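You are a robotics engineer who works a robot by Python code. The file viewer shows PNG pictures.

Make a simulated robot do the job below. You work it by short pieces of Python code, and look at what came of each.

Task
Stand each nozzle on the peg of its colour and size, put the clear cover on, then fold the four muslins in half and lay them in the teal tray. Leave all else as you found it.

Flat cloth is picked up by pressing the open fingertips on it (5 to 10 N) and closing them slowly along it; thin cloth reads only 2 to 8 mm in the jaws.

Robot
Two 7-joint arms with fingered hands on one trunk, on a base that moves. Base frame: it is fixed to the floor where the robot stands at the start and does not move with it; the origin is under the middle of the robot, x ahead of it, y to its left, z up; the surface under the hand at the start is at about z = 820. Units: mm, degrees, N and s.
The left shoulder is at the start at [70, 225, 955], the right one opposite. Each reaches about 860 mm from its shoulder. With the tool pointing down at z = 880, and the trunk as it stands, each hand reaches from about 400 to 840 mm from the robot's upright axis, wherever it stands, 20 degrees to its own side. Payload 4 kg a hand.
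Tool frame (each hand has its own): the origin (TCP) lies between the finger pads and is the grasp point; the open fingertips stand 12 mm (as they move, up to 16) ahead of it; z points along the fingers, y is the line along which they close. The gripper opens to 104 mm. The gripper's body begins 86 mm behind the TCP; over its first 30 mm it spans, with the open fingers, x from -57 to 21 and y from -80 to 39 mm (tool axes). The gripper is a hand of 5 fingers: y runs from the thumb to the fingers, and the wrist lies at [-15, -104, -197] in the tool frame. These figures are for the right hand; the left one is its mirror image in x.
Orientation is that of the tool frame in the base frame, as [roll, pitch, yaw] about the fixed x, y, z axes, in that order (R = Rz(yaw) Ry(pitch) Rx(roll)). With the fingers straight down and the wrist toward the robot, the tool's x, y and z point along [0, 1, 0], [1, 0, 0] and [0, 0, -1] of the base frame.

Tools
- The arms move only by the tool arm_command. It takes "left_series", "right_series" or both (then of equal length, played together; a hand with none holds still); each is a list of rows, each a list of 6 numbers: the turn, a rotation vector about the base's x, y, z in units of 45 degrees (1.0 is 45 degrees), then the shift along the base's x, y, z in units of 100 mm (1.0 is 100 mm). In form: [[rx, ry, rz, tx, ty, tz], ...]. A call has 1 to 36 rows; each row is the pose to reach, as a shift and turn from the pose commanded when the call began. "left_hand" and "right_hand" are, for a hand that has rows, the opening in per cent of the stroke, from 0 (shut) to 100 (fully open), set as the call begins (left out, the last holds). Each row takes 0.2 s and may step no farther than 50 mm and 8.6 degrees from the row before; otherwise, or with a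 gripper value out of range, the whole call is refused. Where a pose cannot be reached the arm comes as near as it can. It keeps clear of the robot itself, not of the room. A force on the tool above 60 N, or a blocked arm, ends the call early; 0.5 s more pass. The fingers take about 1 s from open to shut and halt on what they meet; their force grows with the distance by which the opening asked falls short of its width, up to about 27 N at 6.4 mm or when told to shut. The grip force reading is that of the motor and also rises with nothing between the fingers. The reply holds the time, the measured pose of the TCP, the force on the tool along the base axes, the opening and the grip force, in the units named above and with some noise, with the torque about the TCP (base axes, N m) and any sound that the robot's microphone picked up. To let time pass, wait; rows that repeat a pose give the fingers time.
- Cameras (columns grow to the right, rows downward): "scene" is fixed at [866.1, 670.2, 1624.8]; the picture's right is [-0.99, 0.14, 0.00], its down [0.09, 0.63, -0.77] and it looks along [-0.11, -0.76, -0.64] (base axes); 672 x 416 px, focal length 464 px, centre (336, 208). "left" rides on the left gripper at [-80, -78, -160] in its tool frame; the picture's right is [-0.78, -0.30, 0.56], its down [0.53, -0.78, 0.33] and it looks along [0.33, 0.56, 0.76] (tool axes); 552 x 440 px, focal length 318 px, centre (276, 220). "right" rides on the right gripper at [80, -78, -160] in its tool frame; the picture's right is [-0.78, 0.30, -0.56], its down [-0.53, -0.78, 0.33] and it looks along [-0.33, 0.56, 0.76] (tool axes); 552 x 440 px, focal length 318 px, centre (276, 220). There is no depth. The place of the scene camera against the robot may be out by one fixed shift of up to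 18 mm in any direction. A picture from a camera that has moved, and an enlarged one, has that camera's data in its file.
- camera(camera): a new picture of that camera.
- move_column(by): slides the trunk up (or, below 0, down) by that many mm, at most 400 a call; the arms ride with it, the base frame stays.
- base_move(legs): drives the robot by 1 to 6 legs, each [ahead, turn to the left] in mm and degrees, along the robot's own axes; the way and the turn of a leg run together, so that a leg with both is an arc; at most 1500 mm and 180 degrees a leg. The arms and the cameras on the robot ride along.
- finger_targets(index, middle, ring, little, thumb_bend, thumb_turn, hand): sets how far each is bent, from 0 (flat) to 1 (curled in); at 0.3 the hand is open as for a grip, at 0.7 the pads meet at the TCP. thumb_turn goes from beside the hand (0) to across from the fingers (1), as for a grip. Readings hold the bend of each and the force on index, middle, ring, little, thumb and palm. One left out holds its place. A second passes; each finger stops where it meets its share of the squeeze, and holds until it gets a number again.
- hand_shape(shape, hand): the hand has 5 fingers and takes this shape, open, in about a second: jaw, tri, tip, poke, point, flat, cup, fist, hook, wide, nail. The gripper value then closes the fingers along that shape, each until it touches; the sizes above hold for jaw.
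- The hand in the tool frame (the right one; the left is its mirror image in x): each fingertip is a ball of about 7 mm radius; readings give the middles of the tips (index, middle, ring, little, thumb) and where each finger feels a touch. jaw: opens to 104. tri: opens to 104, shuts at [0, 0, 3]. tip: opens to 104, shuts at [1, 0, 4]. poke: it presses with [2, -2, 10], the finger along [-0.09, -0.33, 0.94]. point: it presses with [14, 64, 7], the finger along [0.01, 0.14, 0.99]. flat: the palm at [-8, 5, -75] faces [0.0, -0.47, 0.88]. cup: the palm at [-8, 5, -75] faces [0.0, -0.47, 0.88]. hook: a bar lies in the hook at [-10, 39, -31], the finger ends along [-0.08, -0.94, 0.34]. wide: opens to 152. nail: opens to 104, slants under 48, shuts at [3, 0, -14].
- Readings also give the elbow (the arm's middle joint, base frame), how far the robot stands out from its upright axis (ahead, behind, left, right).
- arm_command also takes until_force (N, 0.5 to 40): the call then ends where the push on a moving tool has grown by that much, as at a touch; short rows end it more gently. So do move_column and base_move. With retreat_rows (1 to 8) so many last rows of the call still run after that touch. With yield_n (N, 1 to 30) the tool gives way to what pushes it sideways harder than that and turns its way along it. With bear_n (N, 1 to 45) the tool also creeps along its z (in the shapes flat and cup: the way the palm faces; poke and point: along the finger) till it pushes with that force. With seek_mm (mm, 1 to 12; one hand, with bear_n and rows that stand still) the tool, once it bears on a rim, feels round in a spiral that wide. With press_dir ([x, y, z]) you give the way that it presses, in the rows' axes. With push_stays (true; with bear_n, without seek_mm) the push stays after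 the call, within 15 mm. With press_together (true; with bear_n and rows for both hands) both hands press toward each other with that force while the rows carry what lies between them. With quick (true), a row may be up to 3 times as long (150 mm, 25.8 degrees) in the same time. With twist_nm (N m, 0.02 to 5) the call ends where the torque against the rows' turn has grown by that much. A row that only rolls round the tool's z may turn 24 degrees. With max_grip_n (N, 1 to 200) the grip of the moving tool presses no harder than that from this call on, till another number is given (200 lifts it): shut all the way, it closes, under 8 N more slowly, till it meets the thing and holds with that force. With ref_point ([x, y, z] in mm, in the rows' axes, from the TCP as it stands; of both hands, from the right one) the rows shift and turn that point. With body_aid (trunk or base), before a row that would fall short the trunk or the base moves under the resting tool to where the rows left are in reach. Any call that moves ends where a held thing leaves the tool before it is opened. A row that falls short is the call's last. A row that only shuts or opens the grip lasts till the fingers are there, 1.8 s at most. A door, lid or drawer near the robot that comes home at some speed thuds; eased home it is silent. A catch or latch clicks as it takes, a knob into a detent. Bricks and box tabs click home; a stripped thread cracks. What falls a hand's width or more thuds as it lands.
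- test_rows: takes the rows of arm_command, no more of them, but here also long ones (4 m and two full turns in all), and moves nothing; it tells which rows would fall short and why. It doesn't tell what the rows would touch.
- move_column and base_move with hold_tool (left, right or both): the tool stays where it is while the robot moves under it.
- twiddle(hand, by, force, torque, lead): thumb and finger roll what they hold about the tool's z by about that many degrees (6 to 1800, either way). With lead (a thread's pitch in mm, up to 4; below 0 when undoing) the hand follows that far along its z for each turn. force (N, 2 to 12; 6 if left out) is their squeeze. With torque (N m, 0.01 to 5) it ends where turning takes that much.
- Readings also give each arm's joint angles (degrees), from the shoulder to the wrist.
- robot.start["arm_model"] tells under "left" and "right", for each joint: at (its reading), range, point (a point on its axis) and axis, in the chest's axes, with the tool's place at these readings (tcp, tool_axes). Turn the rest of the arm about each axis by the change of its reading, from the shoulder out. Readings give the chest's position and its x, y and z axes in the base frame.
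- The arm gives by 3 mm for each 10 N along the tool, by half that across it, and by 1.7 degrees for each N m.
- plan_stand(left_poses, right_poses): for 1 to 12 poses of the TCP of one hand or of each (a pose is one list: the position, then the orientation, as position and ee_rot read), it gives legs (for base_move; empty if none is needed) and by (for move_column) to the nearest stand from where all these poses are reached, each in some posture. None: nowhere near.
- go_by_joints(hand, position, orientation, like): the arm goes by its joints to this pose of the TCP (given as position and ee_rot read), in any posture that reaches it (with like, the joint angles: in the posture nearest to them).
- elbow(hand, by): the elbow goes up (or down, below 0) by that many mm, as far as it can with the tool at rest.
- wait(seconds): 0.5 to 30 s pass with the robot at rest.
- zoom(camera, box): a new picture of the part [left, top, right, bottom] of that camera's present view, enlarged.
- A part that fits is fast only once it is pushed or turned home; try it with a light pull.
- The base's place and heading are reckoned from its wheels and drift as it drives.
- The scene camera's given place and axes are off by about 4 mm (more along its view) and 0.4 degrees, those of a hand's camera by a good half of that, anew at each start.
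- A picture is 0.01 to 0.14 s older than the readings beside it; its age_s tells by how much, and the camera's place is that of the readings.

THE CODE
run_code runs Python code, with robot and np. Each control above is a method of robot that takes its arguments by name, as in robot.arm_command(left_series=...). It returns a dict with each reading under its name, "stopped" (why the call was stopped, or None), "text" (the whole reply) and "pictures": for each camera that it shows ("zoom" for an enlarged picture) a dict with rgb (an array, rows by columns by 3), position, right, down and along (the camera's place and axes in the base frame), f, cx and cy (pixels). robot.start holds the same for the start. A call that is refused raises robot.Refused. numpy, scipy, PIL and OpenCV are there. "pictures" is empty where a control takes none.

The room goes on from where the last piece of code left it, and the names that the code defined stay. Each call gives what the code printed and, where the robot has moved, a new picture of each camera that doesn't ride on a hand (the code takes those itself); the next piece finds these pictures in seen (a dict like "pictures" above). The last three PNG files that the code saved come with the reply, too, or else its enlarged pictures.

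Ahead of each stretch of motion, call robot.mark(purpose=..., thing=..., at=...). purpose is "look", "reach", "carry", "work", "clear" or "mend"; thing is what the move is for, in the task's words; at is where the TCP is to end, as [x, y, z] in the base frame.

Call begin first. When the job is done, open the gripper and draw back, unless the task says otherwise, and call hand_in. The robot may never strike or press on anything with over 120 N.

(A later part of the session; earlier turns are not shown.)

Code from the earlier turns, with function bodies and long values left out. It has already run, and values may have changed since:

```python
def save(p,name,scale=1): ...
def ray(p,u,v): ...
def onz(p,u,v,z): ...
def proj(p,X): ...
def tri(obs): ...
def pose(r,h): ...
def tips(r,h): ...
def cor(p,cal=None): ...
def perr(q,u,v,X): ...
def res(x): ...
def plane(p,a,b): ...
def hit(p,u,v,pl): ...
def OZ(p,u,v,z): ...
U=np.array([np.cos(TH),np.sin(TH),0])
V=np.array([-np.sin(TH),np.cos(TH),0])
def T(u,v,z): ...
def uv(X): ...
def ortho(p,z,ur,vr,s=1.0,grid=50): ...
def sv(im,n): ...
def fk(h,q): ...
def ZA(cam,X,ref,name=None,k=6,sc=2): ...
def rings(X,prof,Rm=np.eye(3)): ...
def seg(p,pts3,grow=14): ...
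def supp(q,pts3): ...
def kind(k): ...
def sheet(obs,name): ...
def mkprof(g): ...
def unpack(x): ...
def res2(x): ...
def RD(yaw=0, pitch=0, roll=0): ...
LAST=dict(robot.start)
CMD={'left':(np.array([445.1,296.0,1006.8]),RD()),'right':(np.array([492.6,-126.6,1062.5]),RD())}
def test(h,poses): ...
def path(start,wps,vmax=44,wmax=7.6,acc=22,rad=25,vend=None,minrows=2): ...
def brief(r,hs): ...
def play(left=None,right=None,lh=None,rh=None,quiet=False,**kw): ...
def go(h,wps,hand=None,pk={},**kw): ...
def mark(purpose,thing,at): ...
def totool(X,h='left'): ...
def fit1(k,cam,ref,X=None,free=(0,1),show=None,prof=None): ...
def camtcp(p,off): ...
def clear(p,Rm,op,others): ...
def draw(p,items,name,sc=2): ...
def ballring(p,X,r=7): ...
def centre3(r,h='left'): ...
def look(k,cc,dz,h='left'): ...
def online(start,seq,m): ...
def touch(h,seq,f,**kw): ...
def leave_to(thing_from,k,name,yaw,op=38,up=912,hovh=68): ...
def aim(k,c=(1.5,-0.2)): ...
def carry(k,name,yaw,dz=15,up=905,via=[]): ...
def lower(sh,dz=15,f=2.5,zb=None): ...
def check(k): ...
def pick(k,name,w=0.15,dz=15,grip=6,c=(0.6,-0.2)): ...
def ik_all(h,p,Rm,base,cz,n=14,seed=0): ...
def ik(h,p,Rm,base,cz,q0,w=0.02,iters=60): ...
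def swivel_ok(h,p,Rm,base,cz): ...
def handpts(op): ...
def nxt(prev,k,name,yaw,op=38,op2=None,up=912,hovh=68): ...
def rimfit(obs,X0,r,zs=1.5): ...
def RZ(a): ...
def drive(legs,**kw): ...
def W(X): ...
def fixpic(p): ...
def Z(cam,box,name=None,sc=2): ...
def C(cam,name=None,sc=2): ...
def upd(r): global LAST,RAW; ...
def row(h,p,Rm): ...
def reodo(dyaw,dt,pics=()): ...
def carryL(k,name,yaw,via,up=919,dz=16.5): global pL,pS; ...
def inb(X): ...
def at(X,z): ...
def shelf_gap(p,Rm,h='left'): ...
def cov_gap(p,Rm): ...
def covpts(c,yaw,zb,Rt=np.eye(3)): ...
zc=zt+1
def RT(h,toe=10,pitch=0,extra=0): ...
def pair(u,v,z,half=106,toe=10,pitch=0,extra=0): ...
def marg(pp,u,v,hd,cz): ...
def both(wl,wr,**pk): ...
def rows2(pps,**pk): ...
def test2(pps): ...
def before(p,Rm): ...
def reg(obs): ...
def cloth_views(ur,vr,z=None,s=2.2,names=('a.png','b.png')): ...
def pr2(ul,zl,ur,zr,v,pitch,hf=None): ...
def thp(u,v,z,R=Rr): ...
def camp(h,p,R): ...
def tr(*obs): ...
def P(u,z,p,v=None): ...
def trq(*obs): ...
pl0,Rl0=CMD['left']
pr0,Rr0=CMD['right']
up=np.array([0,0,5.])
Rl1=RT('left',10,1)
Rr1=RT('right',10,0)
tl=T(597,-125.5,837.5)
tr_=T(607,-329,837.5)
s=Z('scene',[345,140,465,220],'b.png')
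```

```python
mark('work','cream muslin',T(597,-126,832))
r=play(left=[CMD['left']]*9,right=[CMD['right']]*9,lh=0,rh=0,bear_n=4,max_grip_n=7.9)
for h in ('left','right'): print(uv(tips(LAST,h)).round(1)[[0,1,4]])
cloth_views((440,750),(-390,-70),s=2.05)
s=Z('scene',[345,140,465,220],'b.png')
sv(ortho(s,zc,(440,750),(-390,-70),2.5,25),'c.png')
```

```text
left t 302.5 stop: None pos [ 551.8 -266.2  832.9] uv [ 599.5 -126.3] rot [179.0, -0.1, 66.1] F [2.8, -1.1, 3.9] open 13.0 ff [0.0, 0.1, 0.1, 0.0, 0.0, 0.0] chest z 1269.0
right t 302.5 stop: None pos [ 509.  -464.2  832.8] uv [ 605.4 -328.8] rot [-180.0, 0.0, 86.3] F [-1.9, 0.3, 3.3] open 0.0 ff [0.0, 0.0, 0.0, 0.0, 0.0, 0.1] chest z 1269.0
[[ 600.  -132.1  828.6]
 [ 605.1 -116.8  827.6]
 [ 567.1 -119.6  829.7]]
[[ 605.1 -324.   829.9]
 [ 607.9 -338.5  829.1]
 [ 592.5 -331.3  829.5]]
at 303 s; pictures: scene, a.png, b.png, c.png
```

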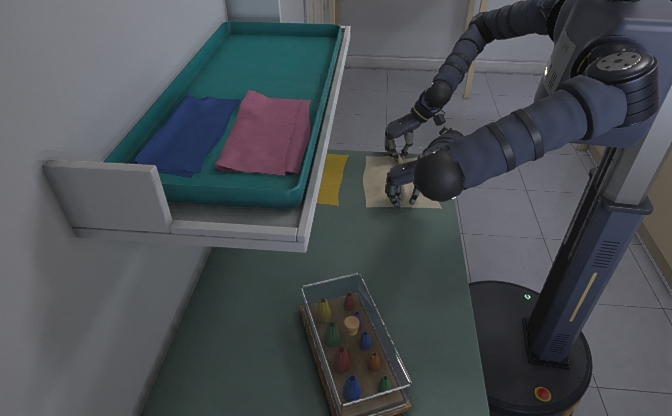

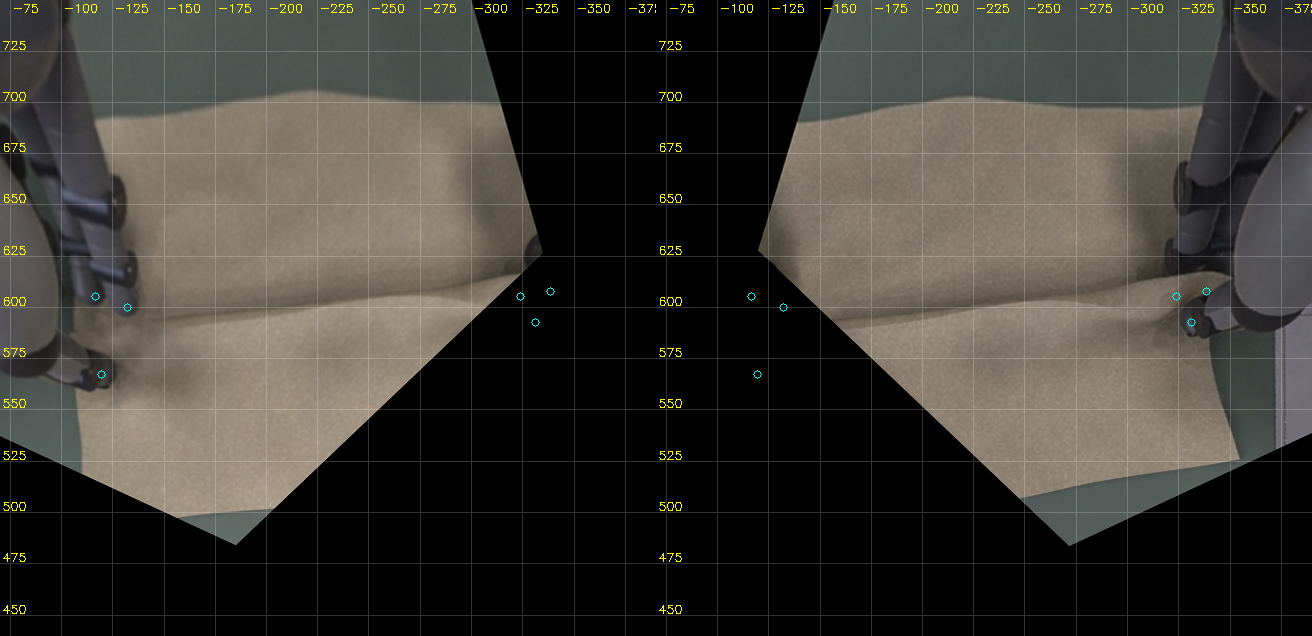

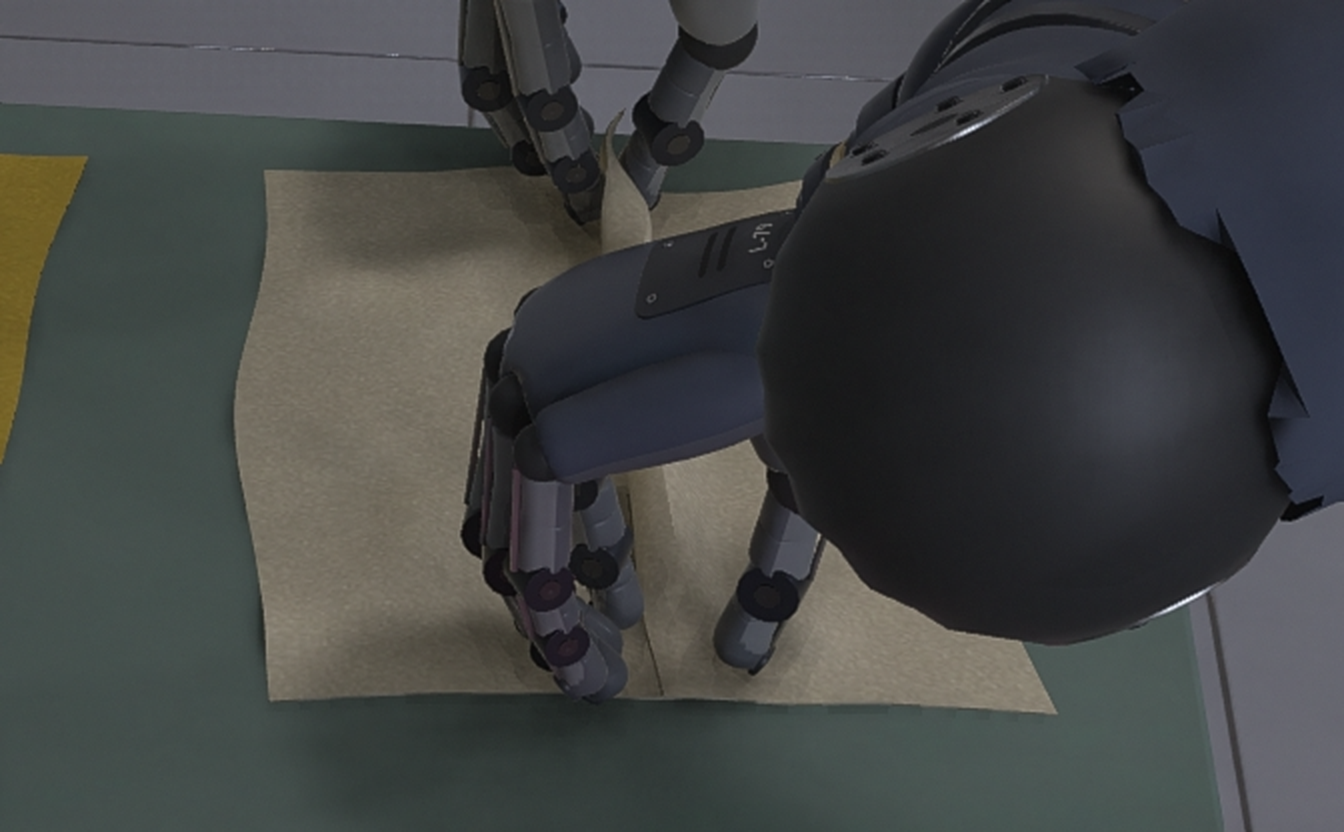

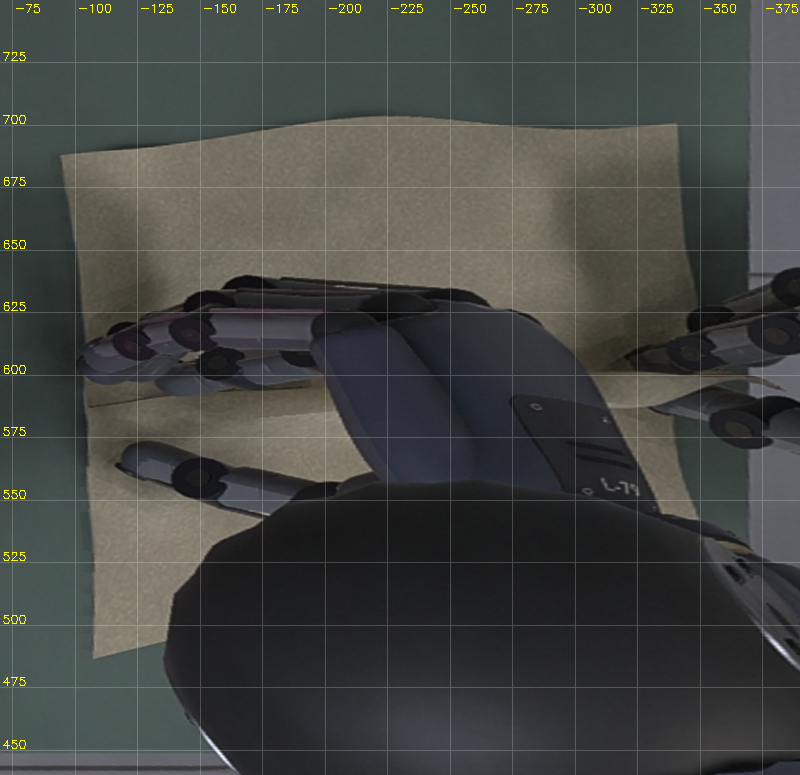

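```python
r=play(left=[CMD['left']]*6,lh=0,bear_n=3.5,max_grip_n=14)
for h in ('left','right'): print(uv(tips(LAST,h)).round(1)[[0,1,4]])
cloth_views((440,750),(-390,-70),s=2.05)
s=Z('scene',[345,140,465,220])
sv(ortho(s,zc,(440,750),(-390,-70),2.5,25),'c.png')
s1=Z('scene',[378,182,422,214],'b.png')
```

```text
left t 303.9 stop: None pos [ 549.1 -264.7  831.9] uv [ 596.5 -125.5] rot [179.1, -0.1, 66.1] F [0.1, -0.1, 4.0] open 0.0 ff [0.1, 0.0, 0.0, 0.0, 0.0, 0.0] chest z 1269.0
[[ 591.9 -131.6  829.6]
 [ 594.8 -114.7  828.6]
 [ 585.5 -123.4  831.2]]
[[ 604.7 -322.3  829.8]
 [ 608.1 -338.3  829.1]
 [ 592.7 -331.1  829.5]]
at 304 s; pictures: scene, a.png, c.png, b.png
```

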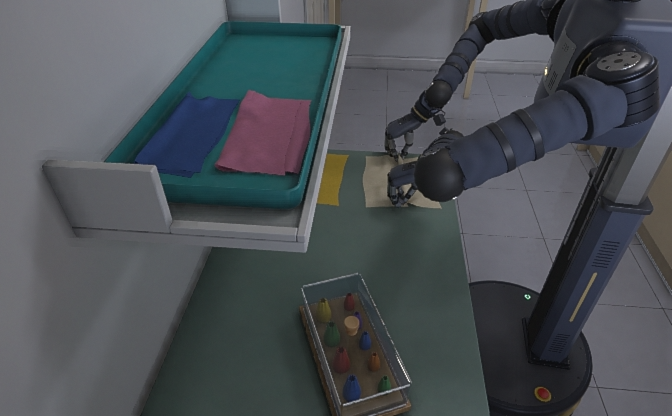

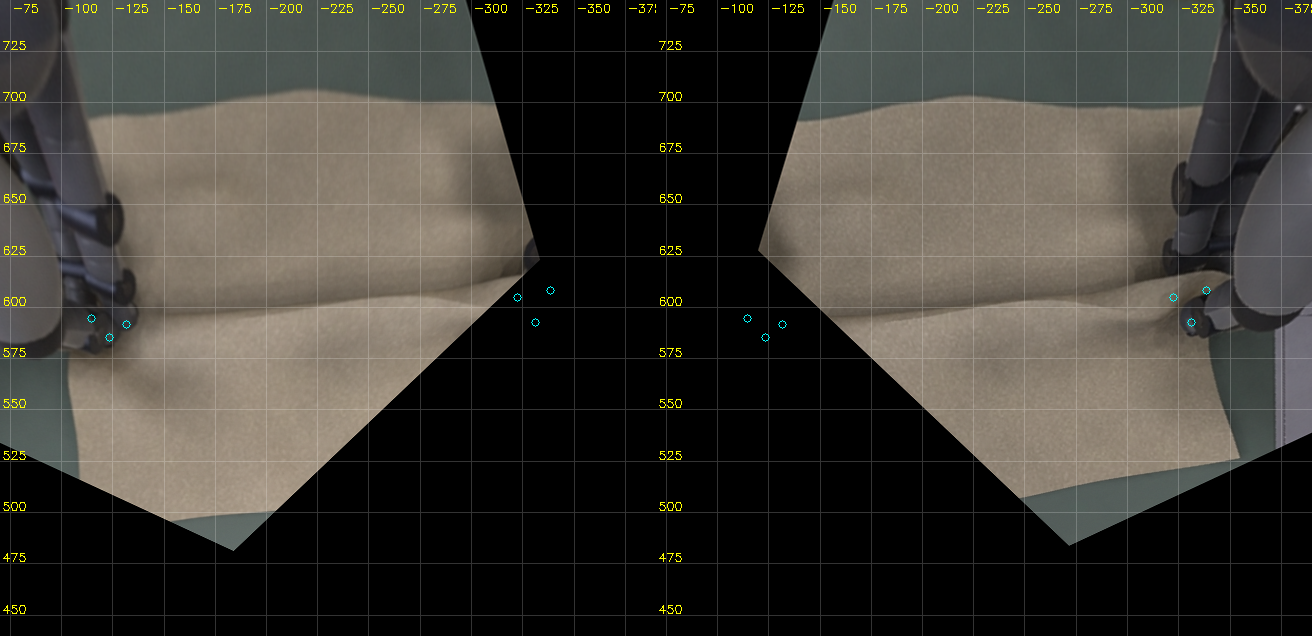

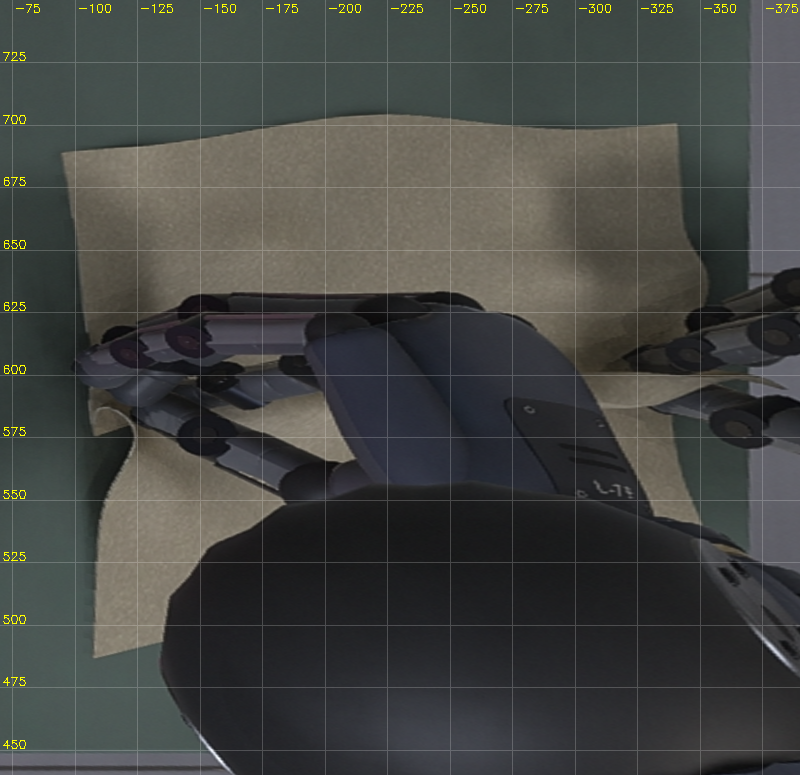

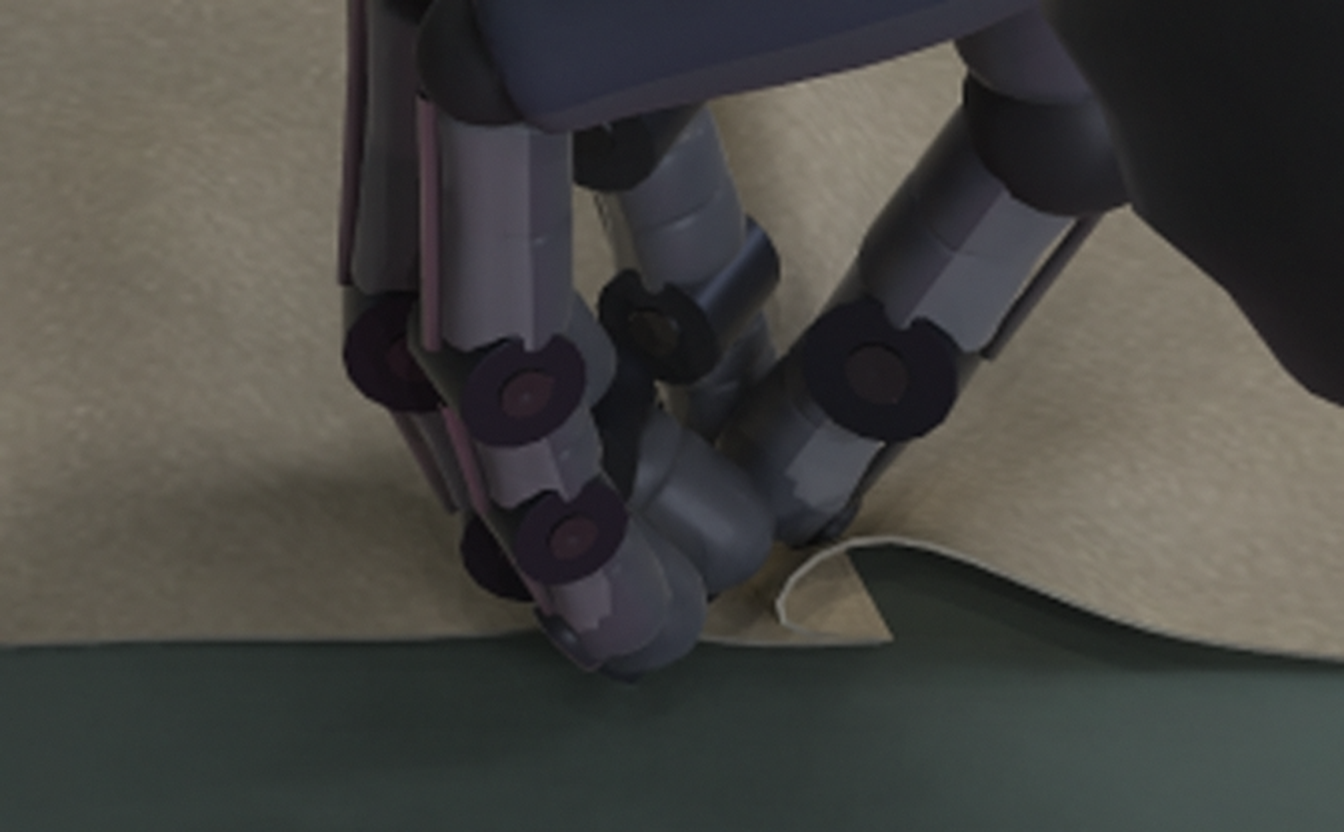

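```python
pl0,Rl0=CMD['left'];pr0,Rr0=CMD['right']
r=play(left=[(pl0+[0,0,z],Rl0) for z in (6,15,24)],right=[(pr0+[0,0,z],Rr0) for z in (6,15,24)],max_grip_n=14)
cloth_views((440,750),(-390,-70),s=2.05)
s=Z('scene',[345,140,465,220],'b.png')
sv(ortho(s,zc,(440,750),(-390,-70),2.5,25),'c.png')
```

```text
left t 304.9 stop: stopped in row 3 (left hand): the held thing left the tool; the commanded pose is now the measured one pos [ 550.9 -265.3  841.1] uv [ 598.4 -125.6] rot [179.2, -0.1, 66.1] F [-0.7, -0.4, -0.4] open 1.8 ff [0.1, 0.0, 0.0, 0.1, 0.0, 0.1] chest z 1270.0
right t 304.9 stop: stopped in row 3 (left hand): the held thing left the tool; the commanded pose is now the measured one pos [ 510.6 -466.1  841.3] uv [ 607.4 -330.2] rot [179.9, 0.0, 86.2] F [0.7, 0.7, 0.2] open 0.0 ff [0.0, 0.0, 0.0, 0.0, 0.0, 0.0] chest z 1270.0
at 305 s; pictures: scene, a.png, b.png, c.png
```

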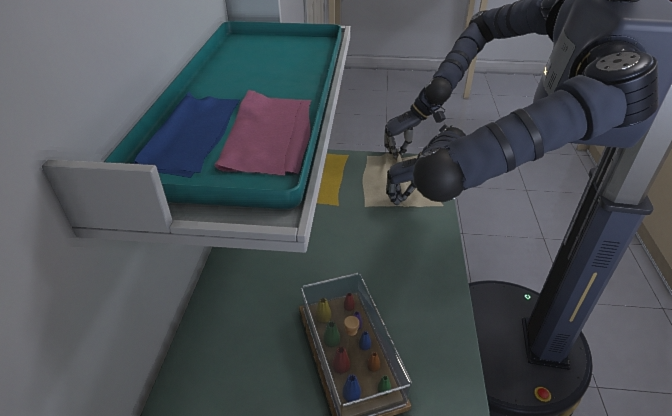

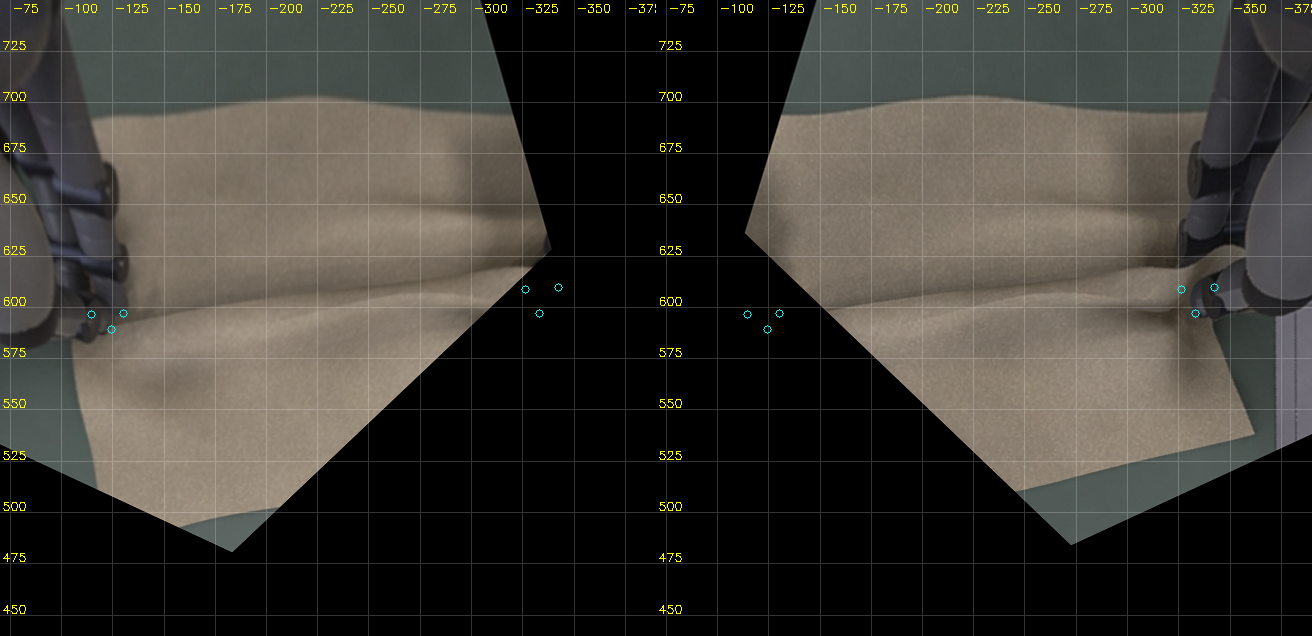

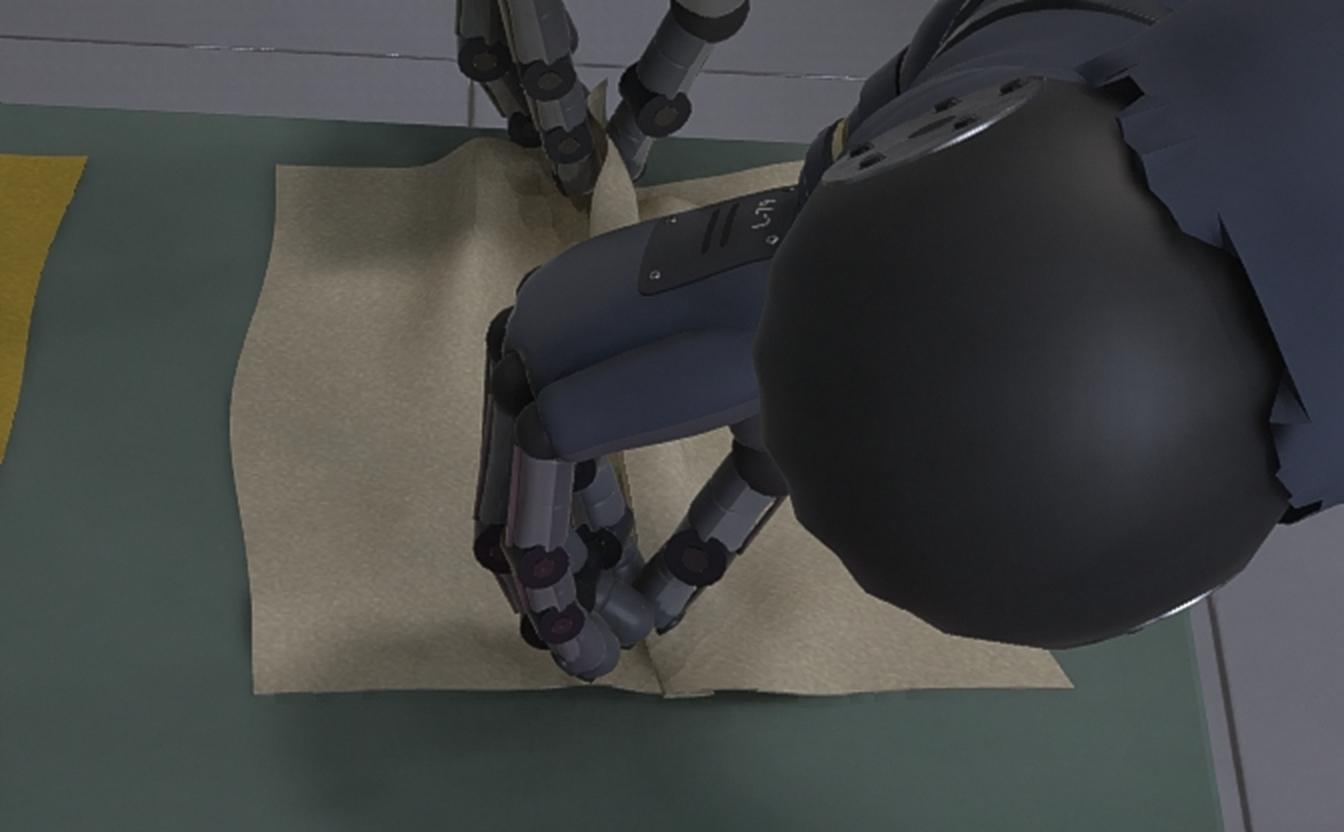

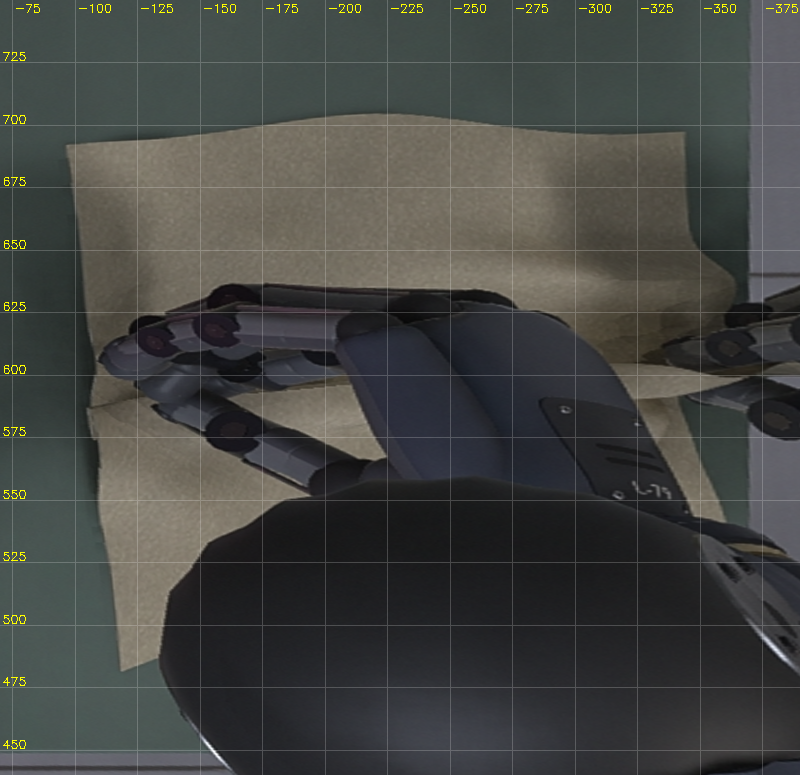

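```python
mark('mend','cream muslin',T(590,-127,831))
Rl1=RT('left',10,0.5)
r=play(left=[(T(590,-128,841),Rl1)]*3+[(T(588,-128,834),Rl1)],lh=48,max_grip_n=200)
r=play(left=[CMD['left']]*4,bear_n=7)
print(uv(tips(LAST,'left')).round(1)[[0,1,4]])
r=play(left=[CMD['left']]*5,lh=100,bear_n=7)
print(uv(tips(LAST,'left')).round(1)[[0,1,4]])
cloth_views((440,750),(-390,-70),s=2.05)
s=Z('scene',[345,140,465,220],'b.png')
sv(ortho(s,zc,(440,750),(-390,-70),2.5,25),'c.png')
```

```text
left t 306.4 stop: None pos [ 539.1 -264.5  833.8] uv [ 586.8 -127.7] rot [179.2, -0.1, 66.1] F [0.4, 0.4, 0.6] open 48.8 ff [0.0, 0.0, 0.0, 0.1, 0.1, 0.0] chest z 1270.0
left t 307.7 stop: None pos [ 538.5 -264.8  833.1] uv [ 586.3 -128.1] rot [179.4, -0.2, 66.1] F [0.3, 0.8, 6.3] open 50.2 ff [0.0, 0.0, 0.0, 0.1, 1.9, 0.0] chest z 1269.1
[[ 617.3 -139.6  829.2]
 [ 620.2 -122.4  829.5]
 [ 553.8 -121.9  829.8]]
left t 310.0 stop: None pos [ 538.3 -265.6  829.9] uv [ 586.3 -128.9] rot [178.8, 0.0, 66.1] F [1.5, -2.0, 6.5] open 97.8 ff [0.0, 0.1, 0.1, 0.0, 0.1, 0.1] chest z 1269.1
[[ 643.7 -145.6  828.2]
 [ 647.  -128.   828.3]
 [ 528.1 -119.2  827.6]]
at 311 s; pictures: scene, a.png, b.png, c.png
```

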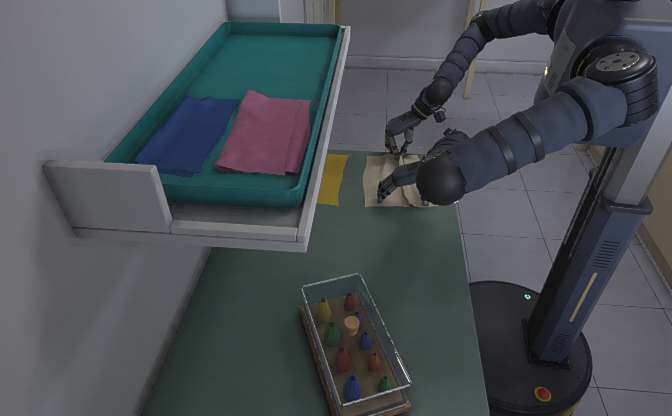

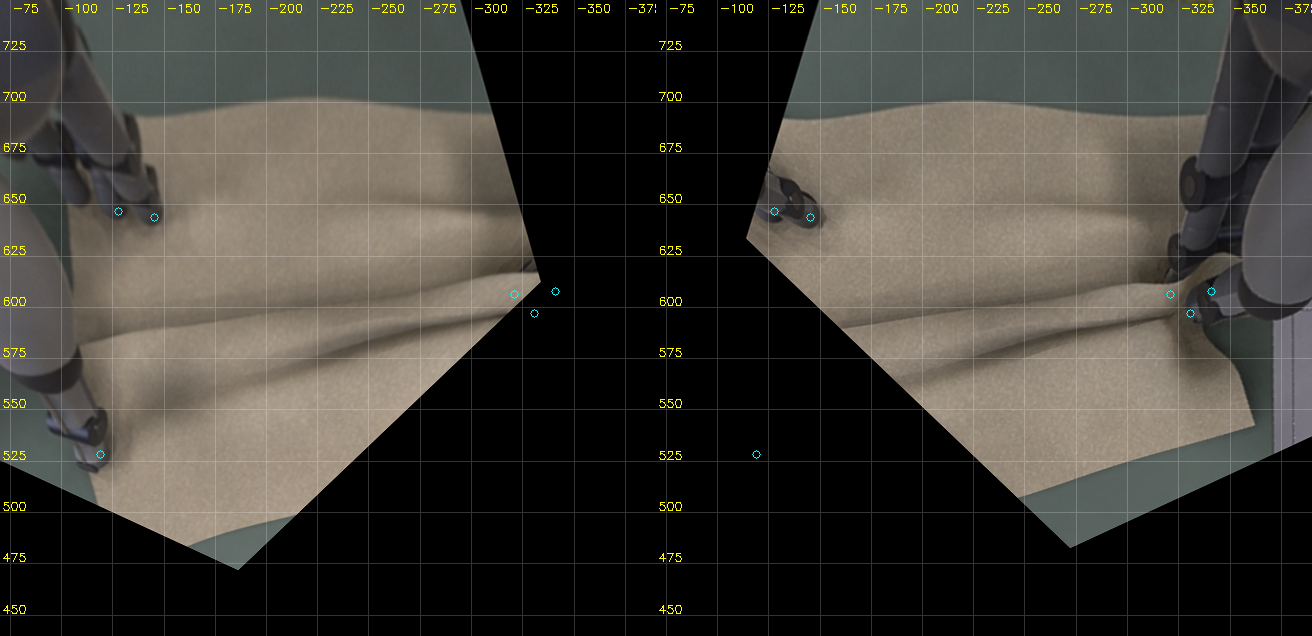

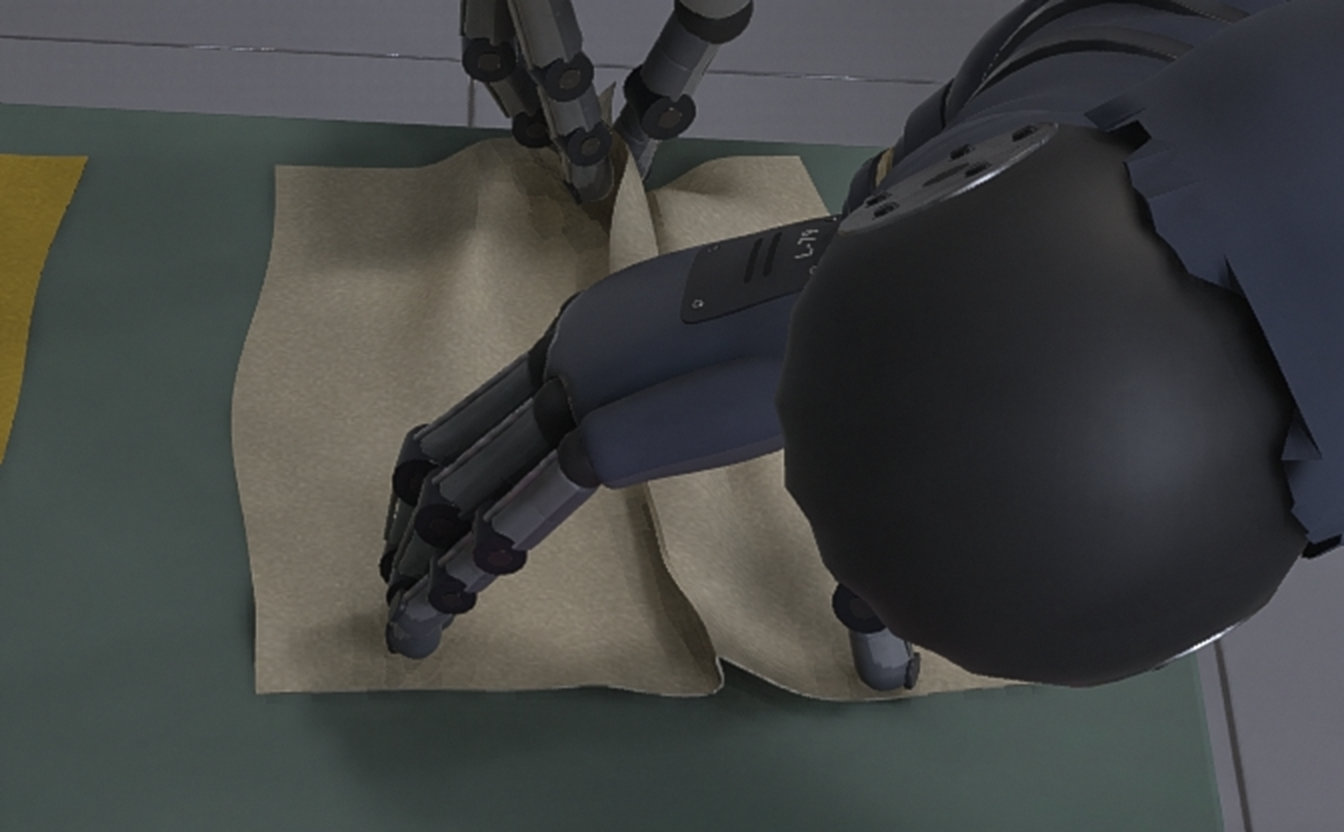

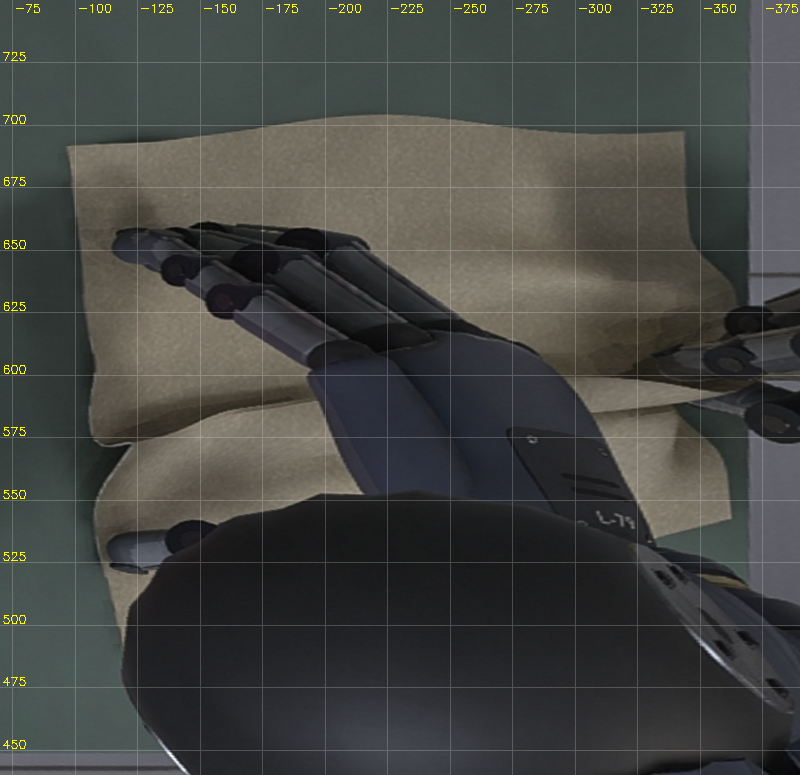

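```python
Rl1=RT('left',10,8);Rr1=RT('right',10,8)
pl0,Rl0=CMD['left'];pr0,Rr0=CMD['right']
mark('mend','cream muslin',thp(508,-333,829,Rr1)[0])
wl=[(pl0+[0,0,24],Rl0),thp(600,-122,858,Rl1),thp(612,-120,831,Rl1)]
wr=[(pr0+[0,0,6],Rr0),thp(550,-334,846,Rr1),thp(550,-334,831,Rr1)]
L1,R1=both(wl,wr,vmax=26,acc=14,rad=15,vend=5)
r=play(left=L1,right=R1,rh=100,lh=100)
for h in ('left','right'): print(uv(tips(LAST,h)).round(1)[[0,1,4]])
r=play(left=[CMD['left']]*3,right=[CMD['right']]*3,bear_n=5,press_dir=[0,0,-1])
for h in ('left','right'): print(uv(tips(LAST,h)).round(1)[[0,1,4]])
cloth_views((440,750),(-390,-70),s=2.05)
s=Z('scene',[345,140,465,220],'b.png')
sv(ortho(s,zc,(440,750),(-390,-70),2.5,25),'c.png')
```

```text
left t 312.4 stop: None pos [ 620.1 -286.8  838.4] uv [ 670.7 -129.9] rot [172.6, -1.7, 66.3] F [-0.5, -0.2, 0.4] open 97.2 ff [0.0, 0.1, 0.0, 0.0, 0.0, 0.0] chest z 1269.7
right t 312.4 stop: None pos [ 511.4 -459.   841.4] uv [ 606.5 -323.1] rot [172.0, 1.3, 86.2] F [0.5, 0.7, 0.5] open 97.7 ff [0.0, 0.0, 0.0, 0.0, 0.1, 0.0] chest z 1269.7
[[ 728.  -146.5  843. ]
 [ 730.5 -128.7  842.8]
 [ 612.7 -119.9  829. ]]
[[ 661.4 -307.2  846.2]
 [ 666.4 -323.7  846.1]
 [ 548.9 -333.6  831. ]]
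left t 313.5 stop: None pos [ 620.  -287.   837.4] uv [ 670.7 -130.1] rot [173.0, -1.5, 66.2] F [0.0, -0.6, 5.9] open 97.2 ff [0.0, 0.1, 0.0, 0.0, 0.1, 0.0] chest z 1269.2
right t 313.5 stop: None pos [ 512.8 -458.7  837.4] uv [ 607.8 -322.5] rot [172.3, 1.2, 86.2] F [0.4, 0.1, 5.5] open 97.7 ff [0.0, 0.0, 0.0, 0.0, 0.3, 0.0] chest z 1269.2
[[ 728.  -146.8  841.6]
 [ 730.5 -129.   841.4]
 [ 612.3 -119.9  829.5]]
[[ 662.7 -306.6  841.9]
 [ 667.7 -323.   841.8]
 [ 548.5 -334.   828.1]]
at 314 s; pictures: scene, a.png, b.png, c.png
```

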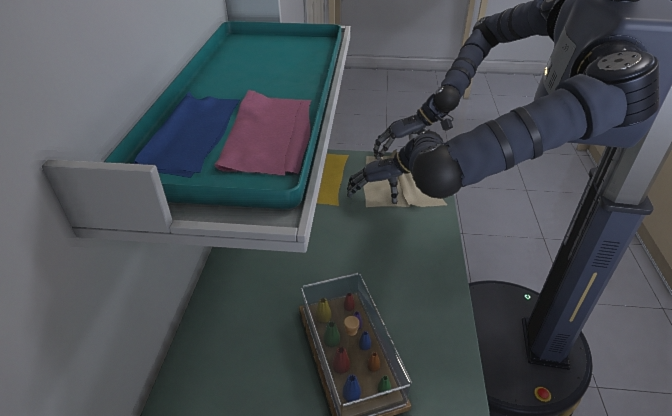

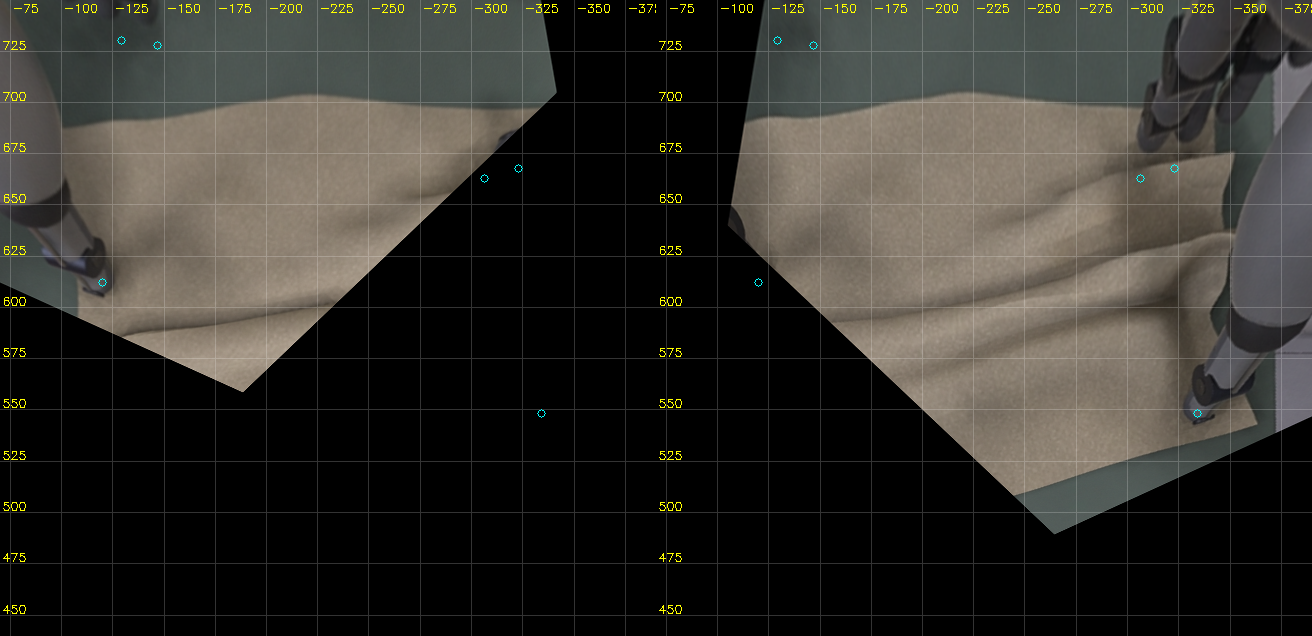

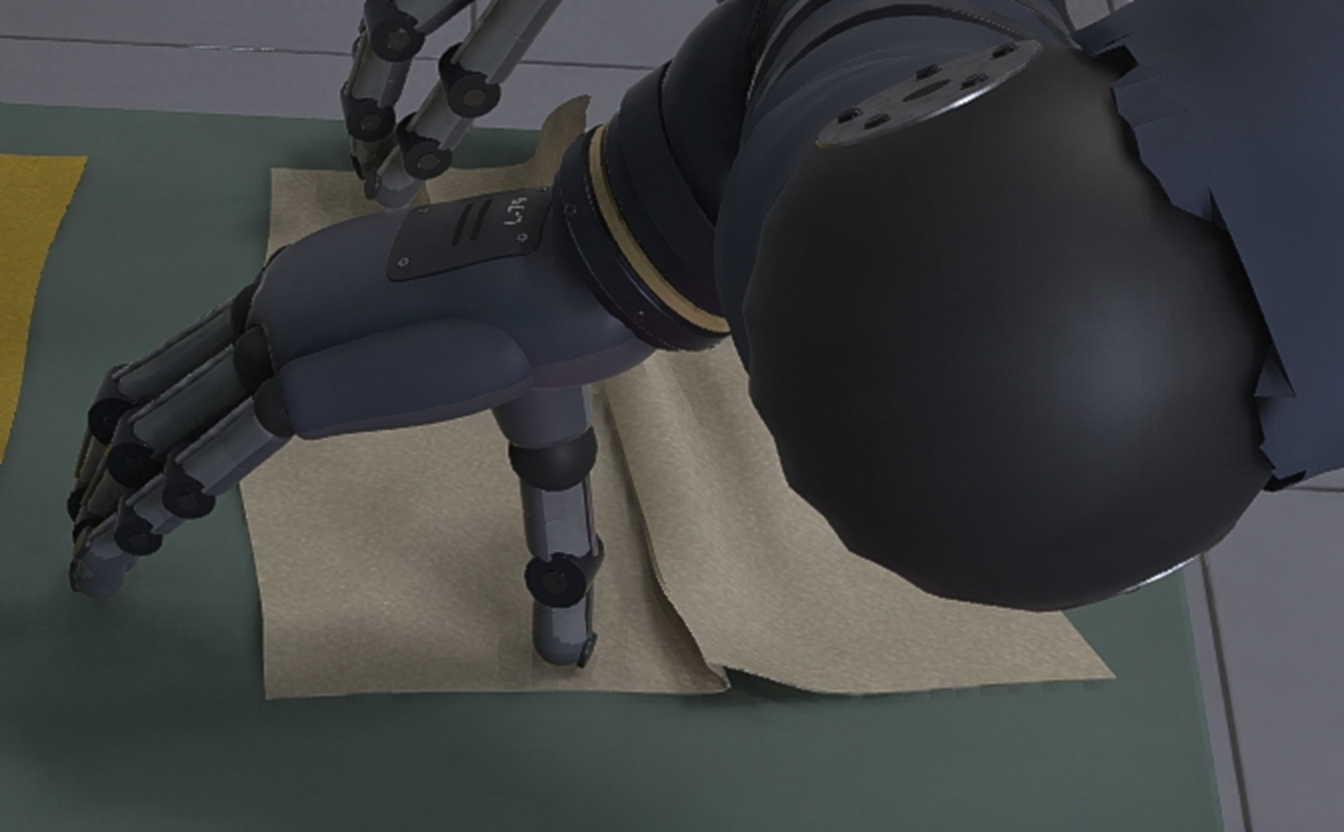

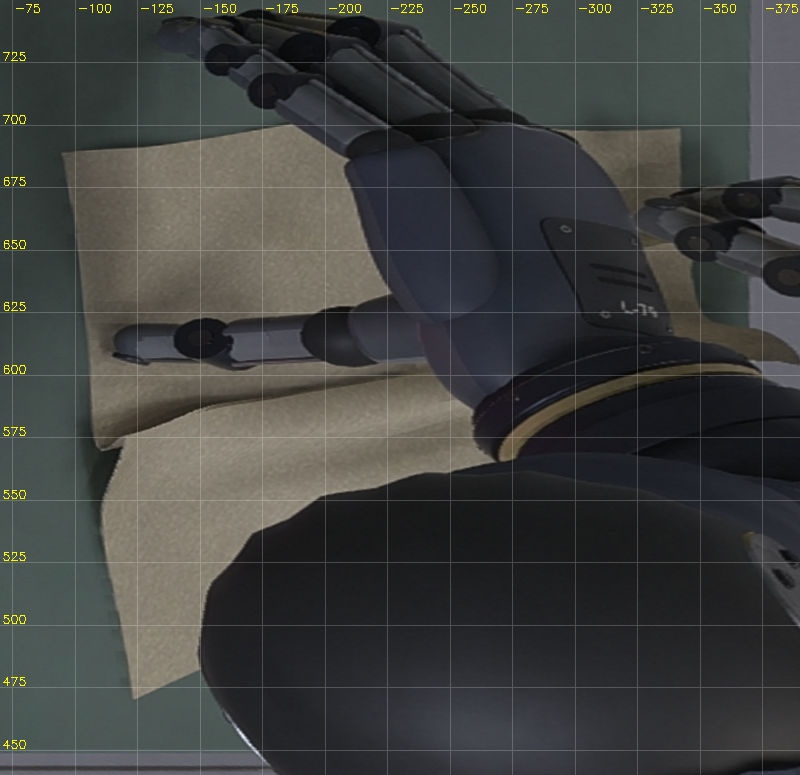

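```python
pl0,Rl0=CMD['left'];pr0,Rr0=CMD['right']
n=8
r=play(left=[(pl0+U*26*k/n,Rl0) for k in range(1,n+1)],right=[(pr0+(-64*U+4*V)*k/n,Rr0) for k in range(1,n+1)],bear_n=5,press_dir=[0,0,-1])
for h in ('left','right'): print(uv(tips(LAST,h)).round(1)[[0,1,4]])
cloth_views((440,750),(-390,-70),s=2.05)
s=Z('scene',[345,140,465,220],'b.png')
sv(ortho(s,zc,(440,750),(-390,-70),2.5,25),'c.png')
```

```text
left t 318.3 stop: None pos [ 642.6 -293.8  834.6] uv [ 694.3 -131.3] rot [173.3, -1.5, 66.3] F [-4.1, 0.8, 6.1] open 93.9 ff [0.1, 0.0, 0.0, 0.0, 0.1, 0.0] chest z 1269.1
right t 318.3 stop: None pos [ 452.7 -439.2  837.7] uv [ 544.7 -318. ] rot [172.0, 1.2, 86.2] F [3.2, -0.7, 6.2] open 90.9 ff [0.1, 0.0, 0.0, 0.0, 0.0, 0.0] chest z 1269.1
[[ 751.6 -147.9  838.5]
 [ 754.1 -130.1  838.3]
 [ 637.  -122.1  826.6]]
[[ 599.7 -302.   842.5]
 [ 604.7 -318.5  842.4]
 [ 495.  -325.2  828.4]]
at 319 s; pictures: scene, a.png, b.png, c.png
```

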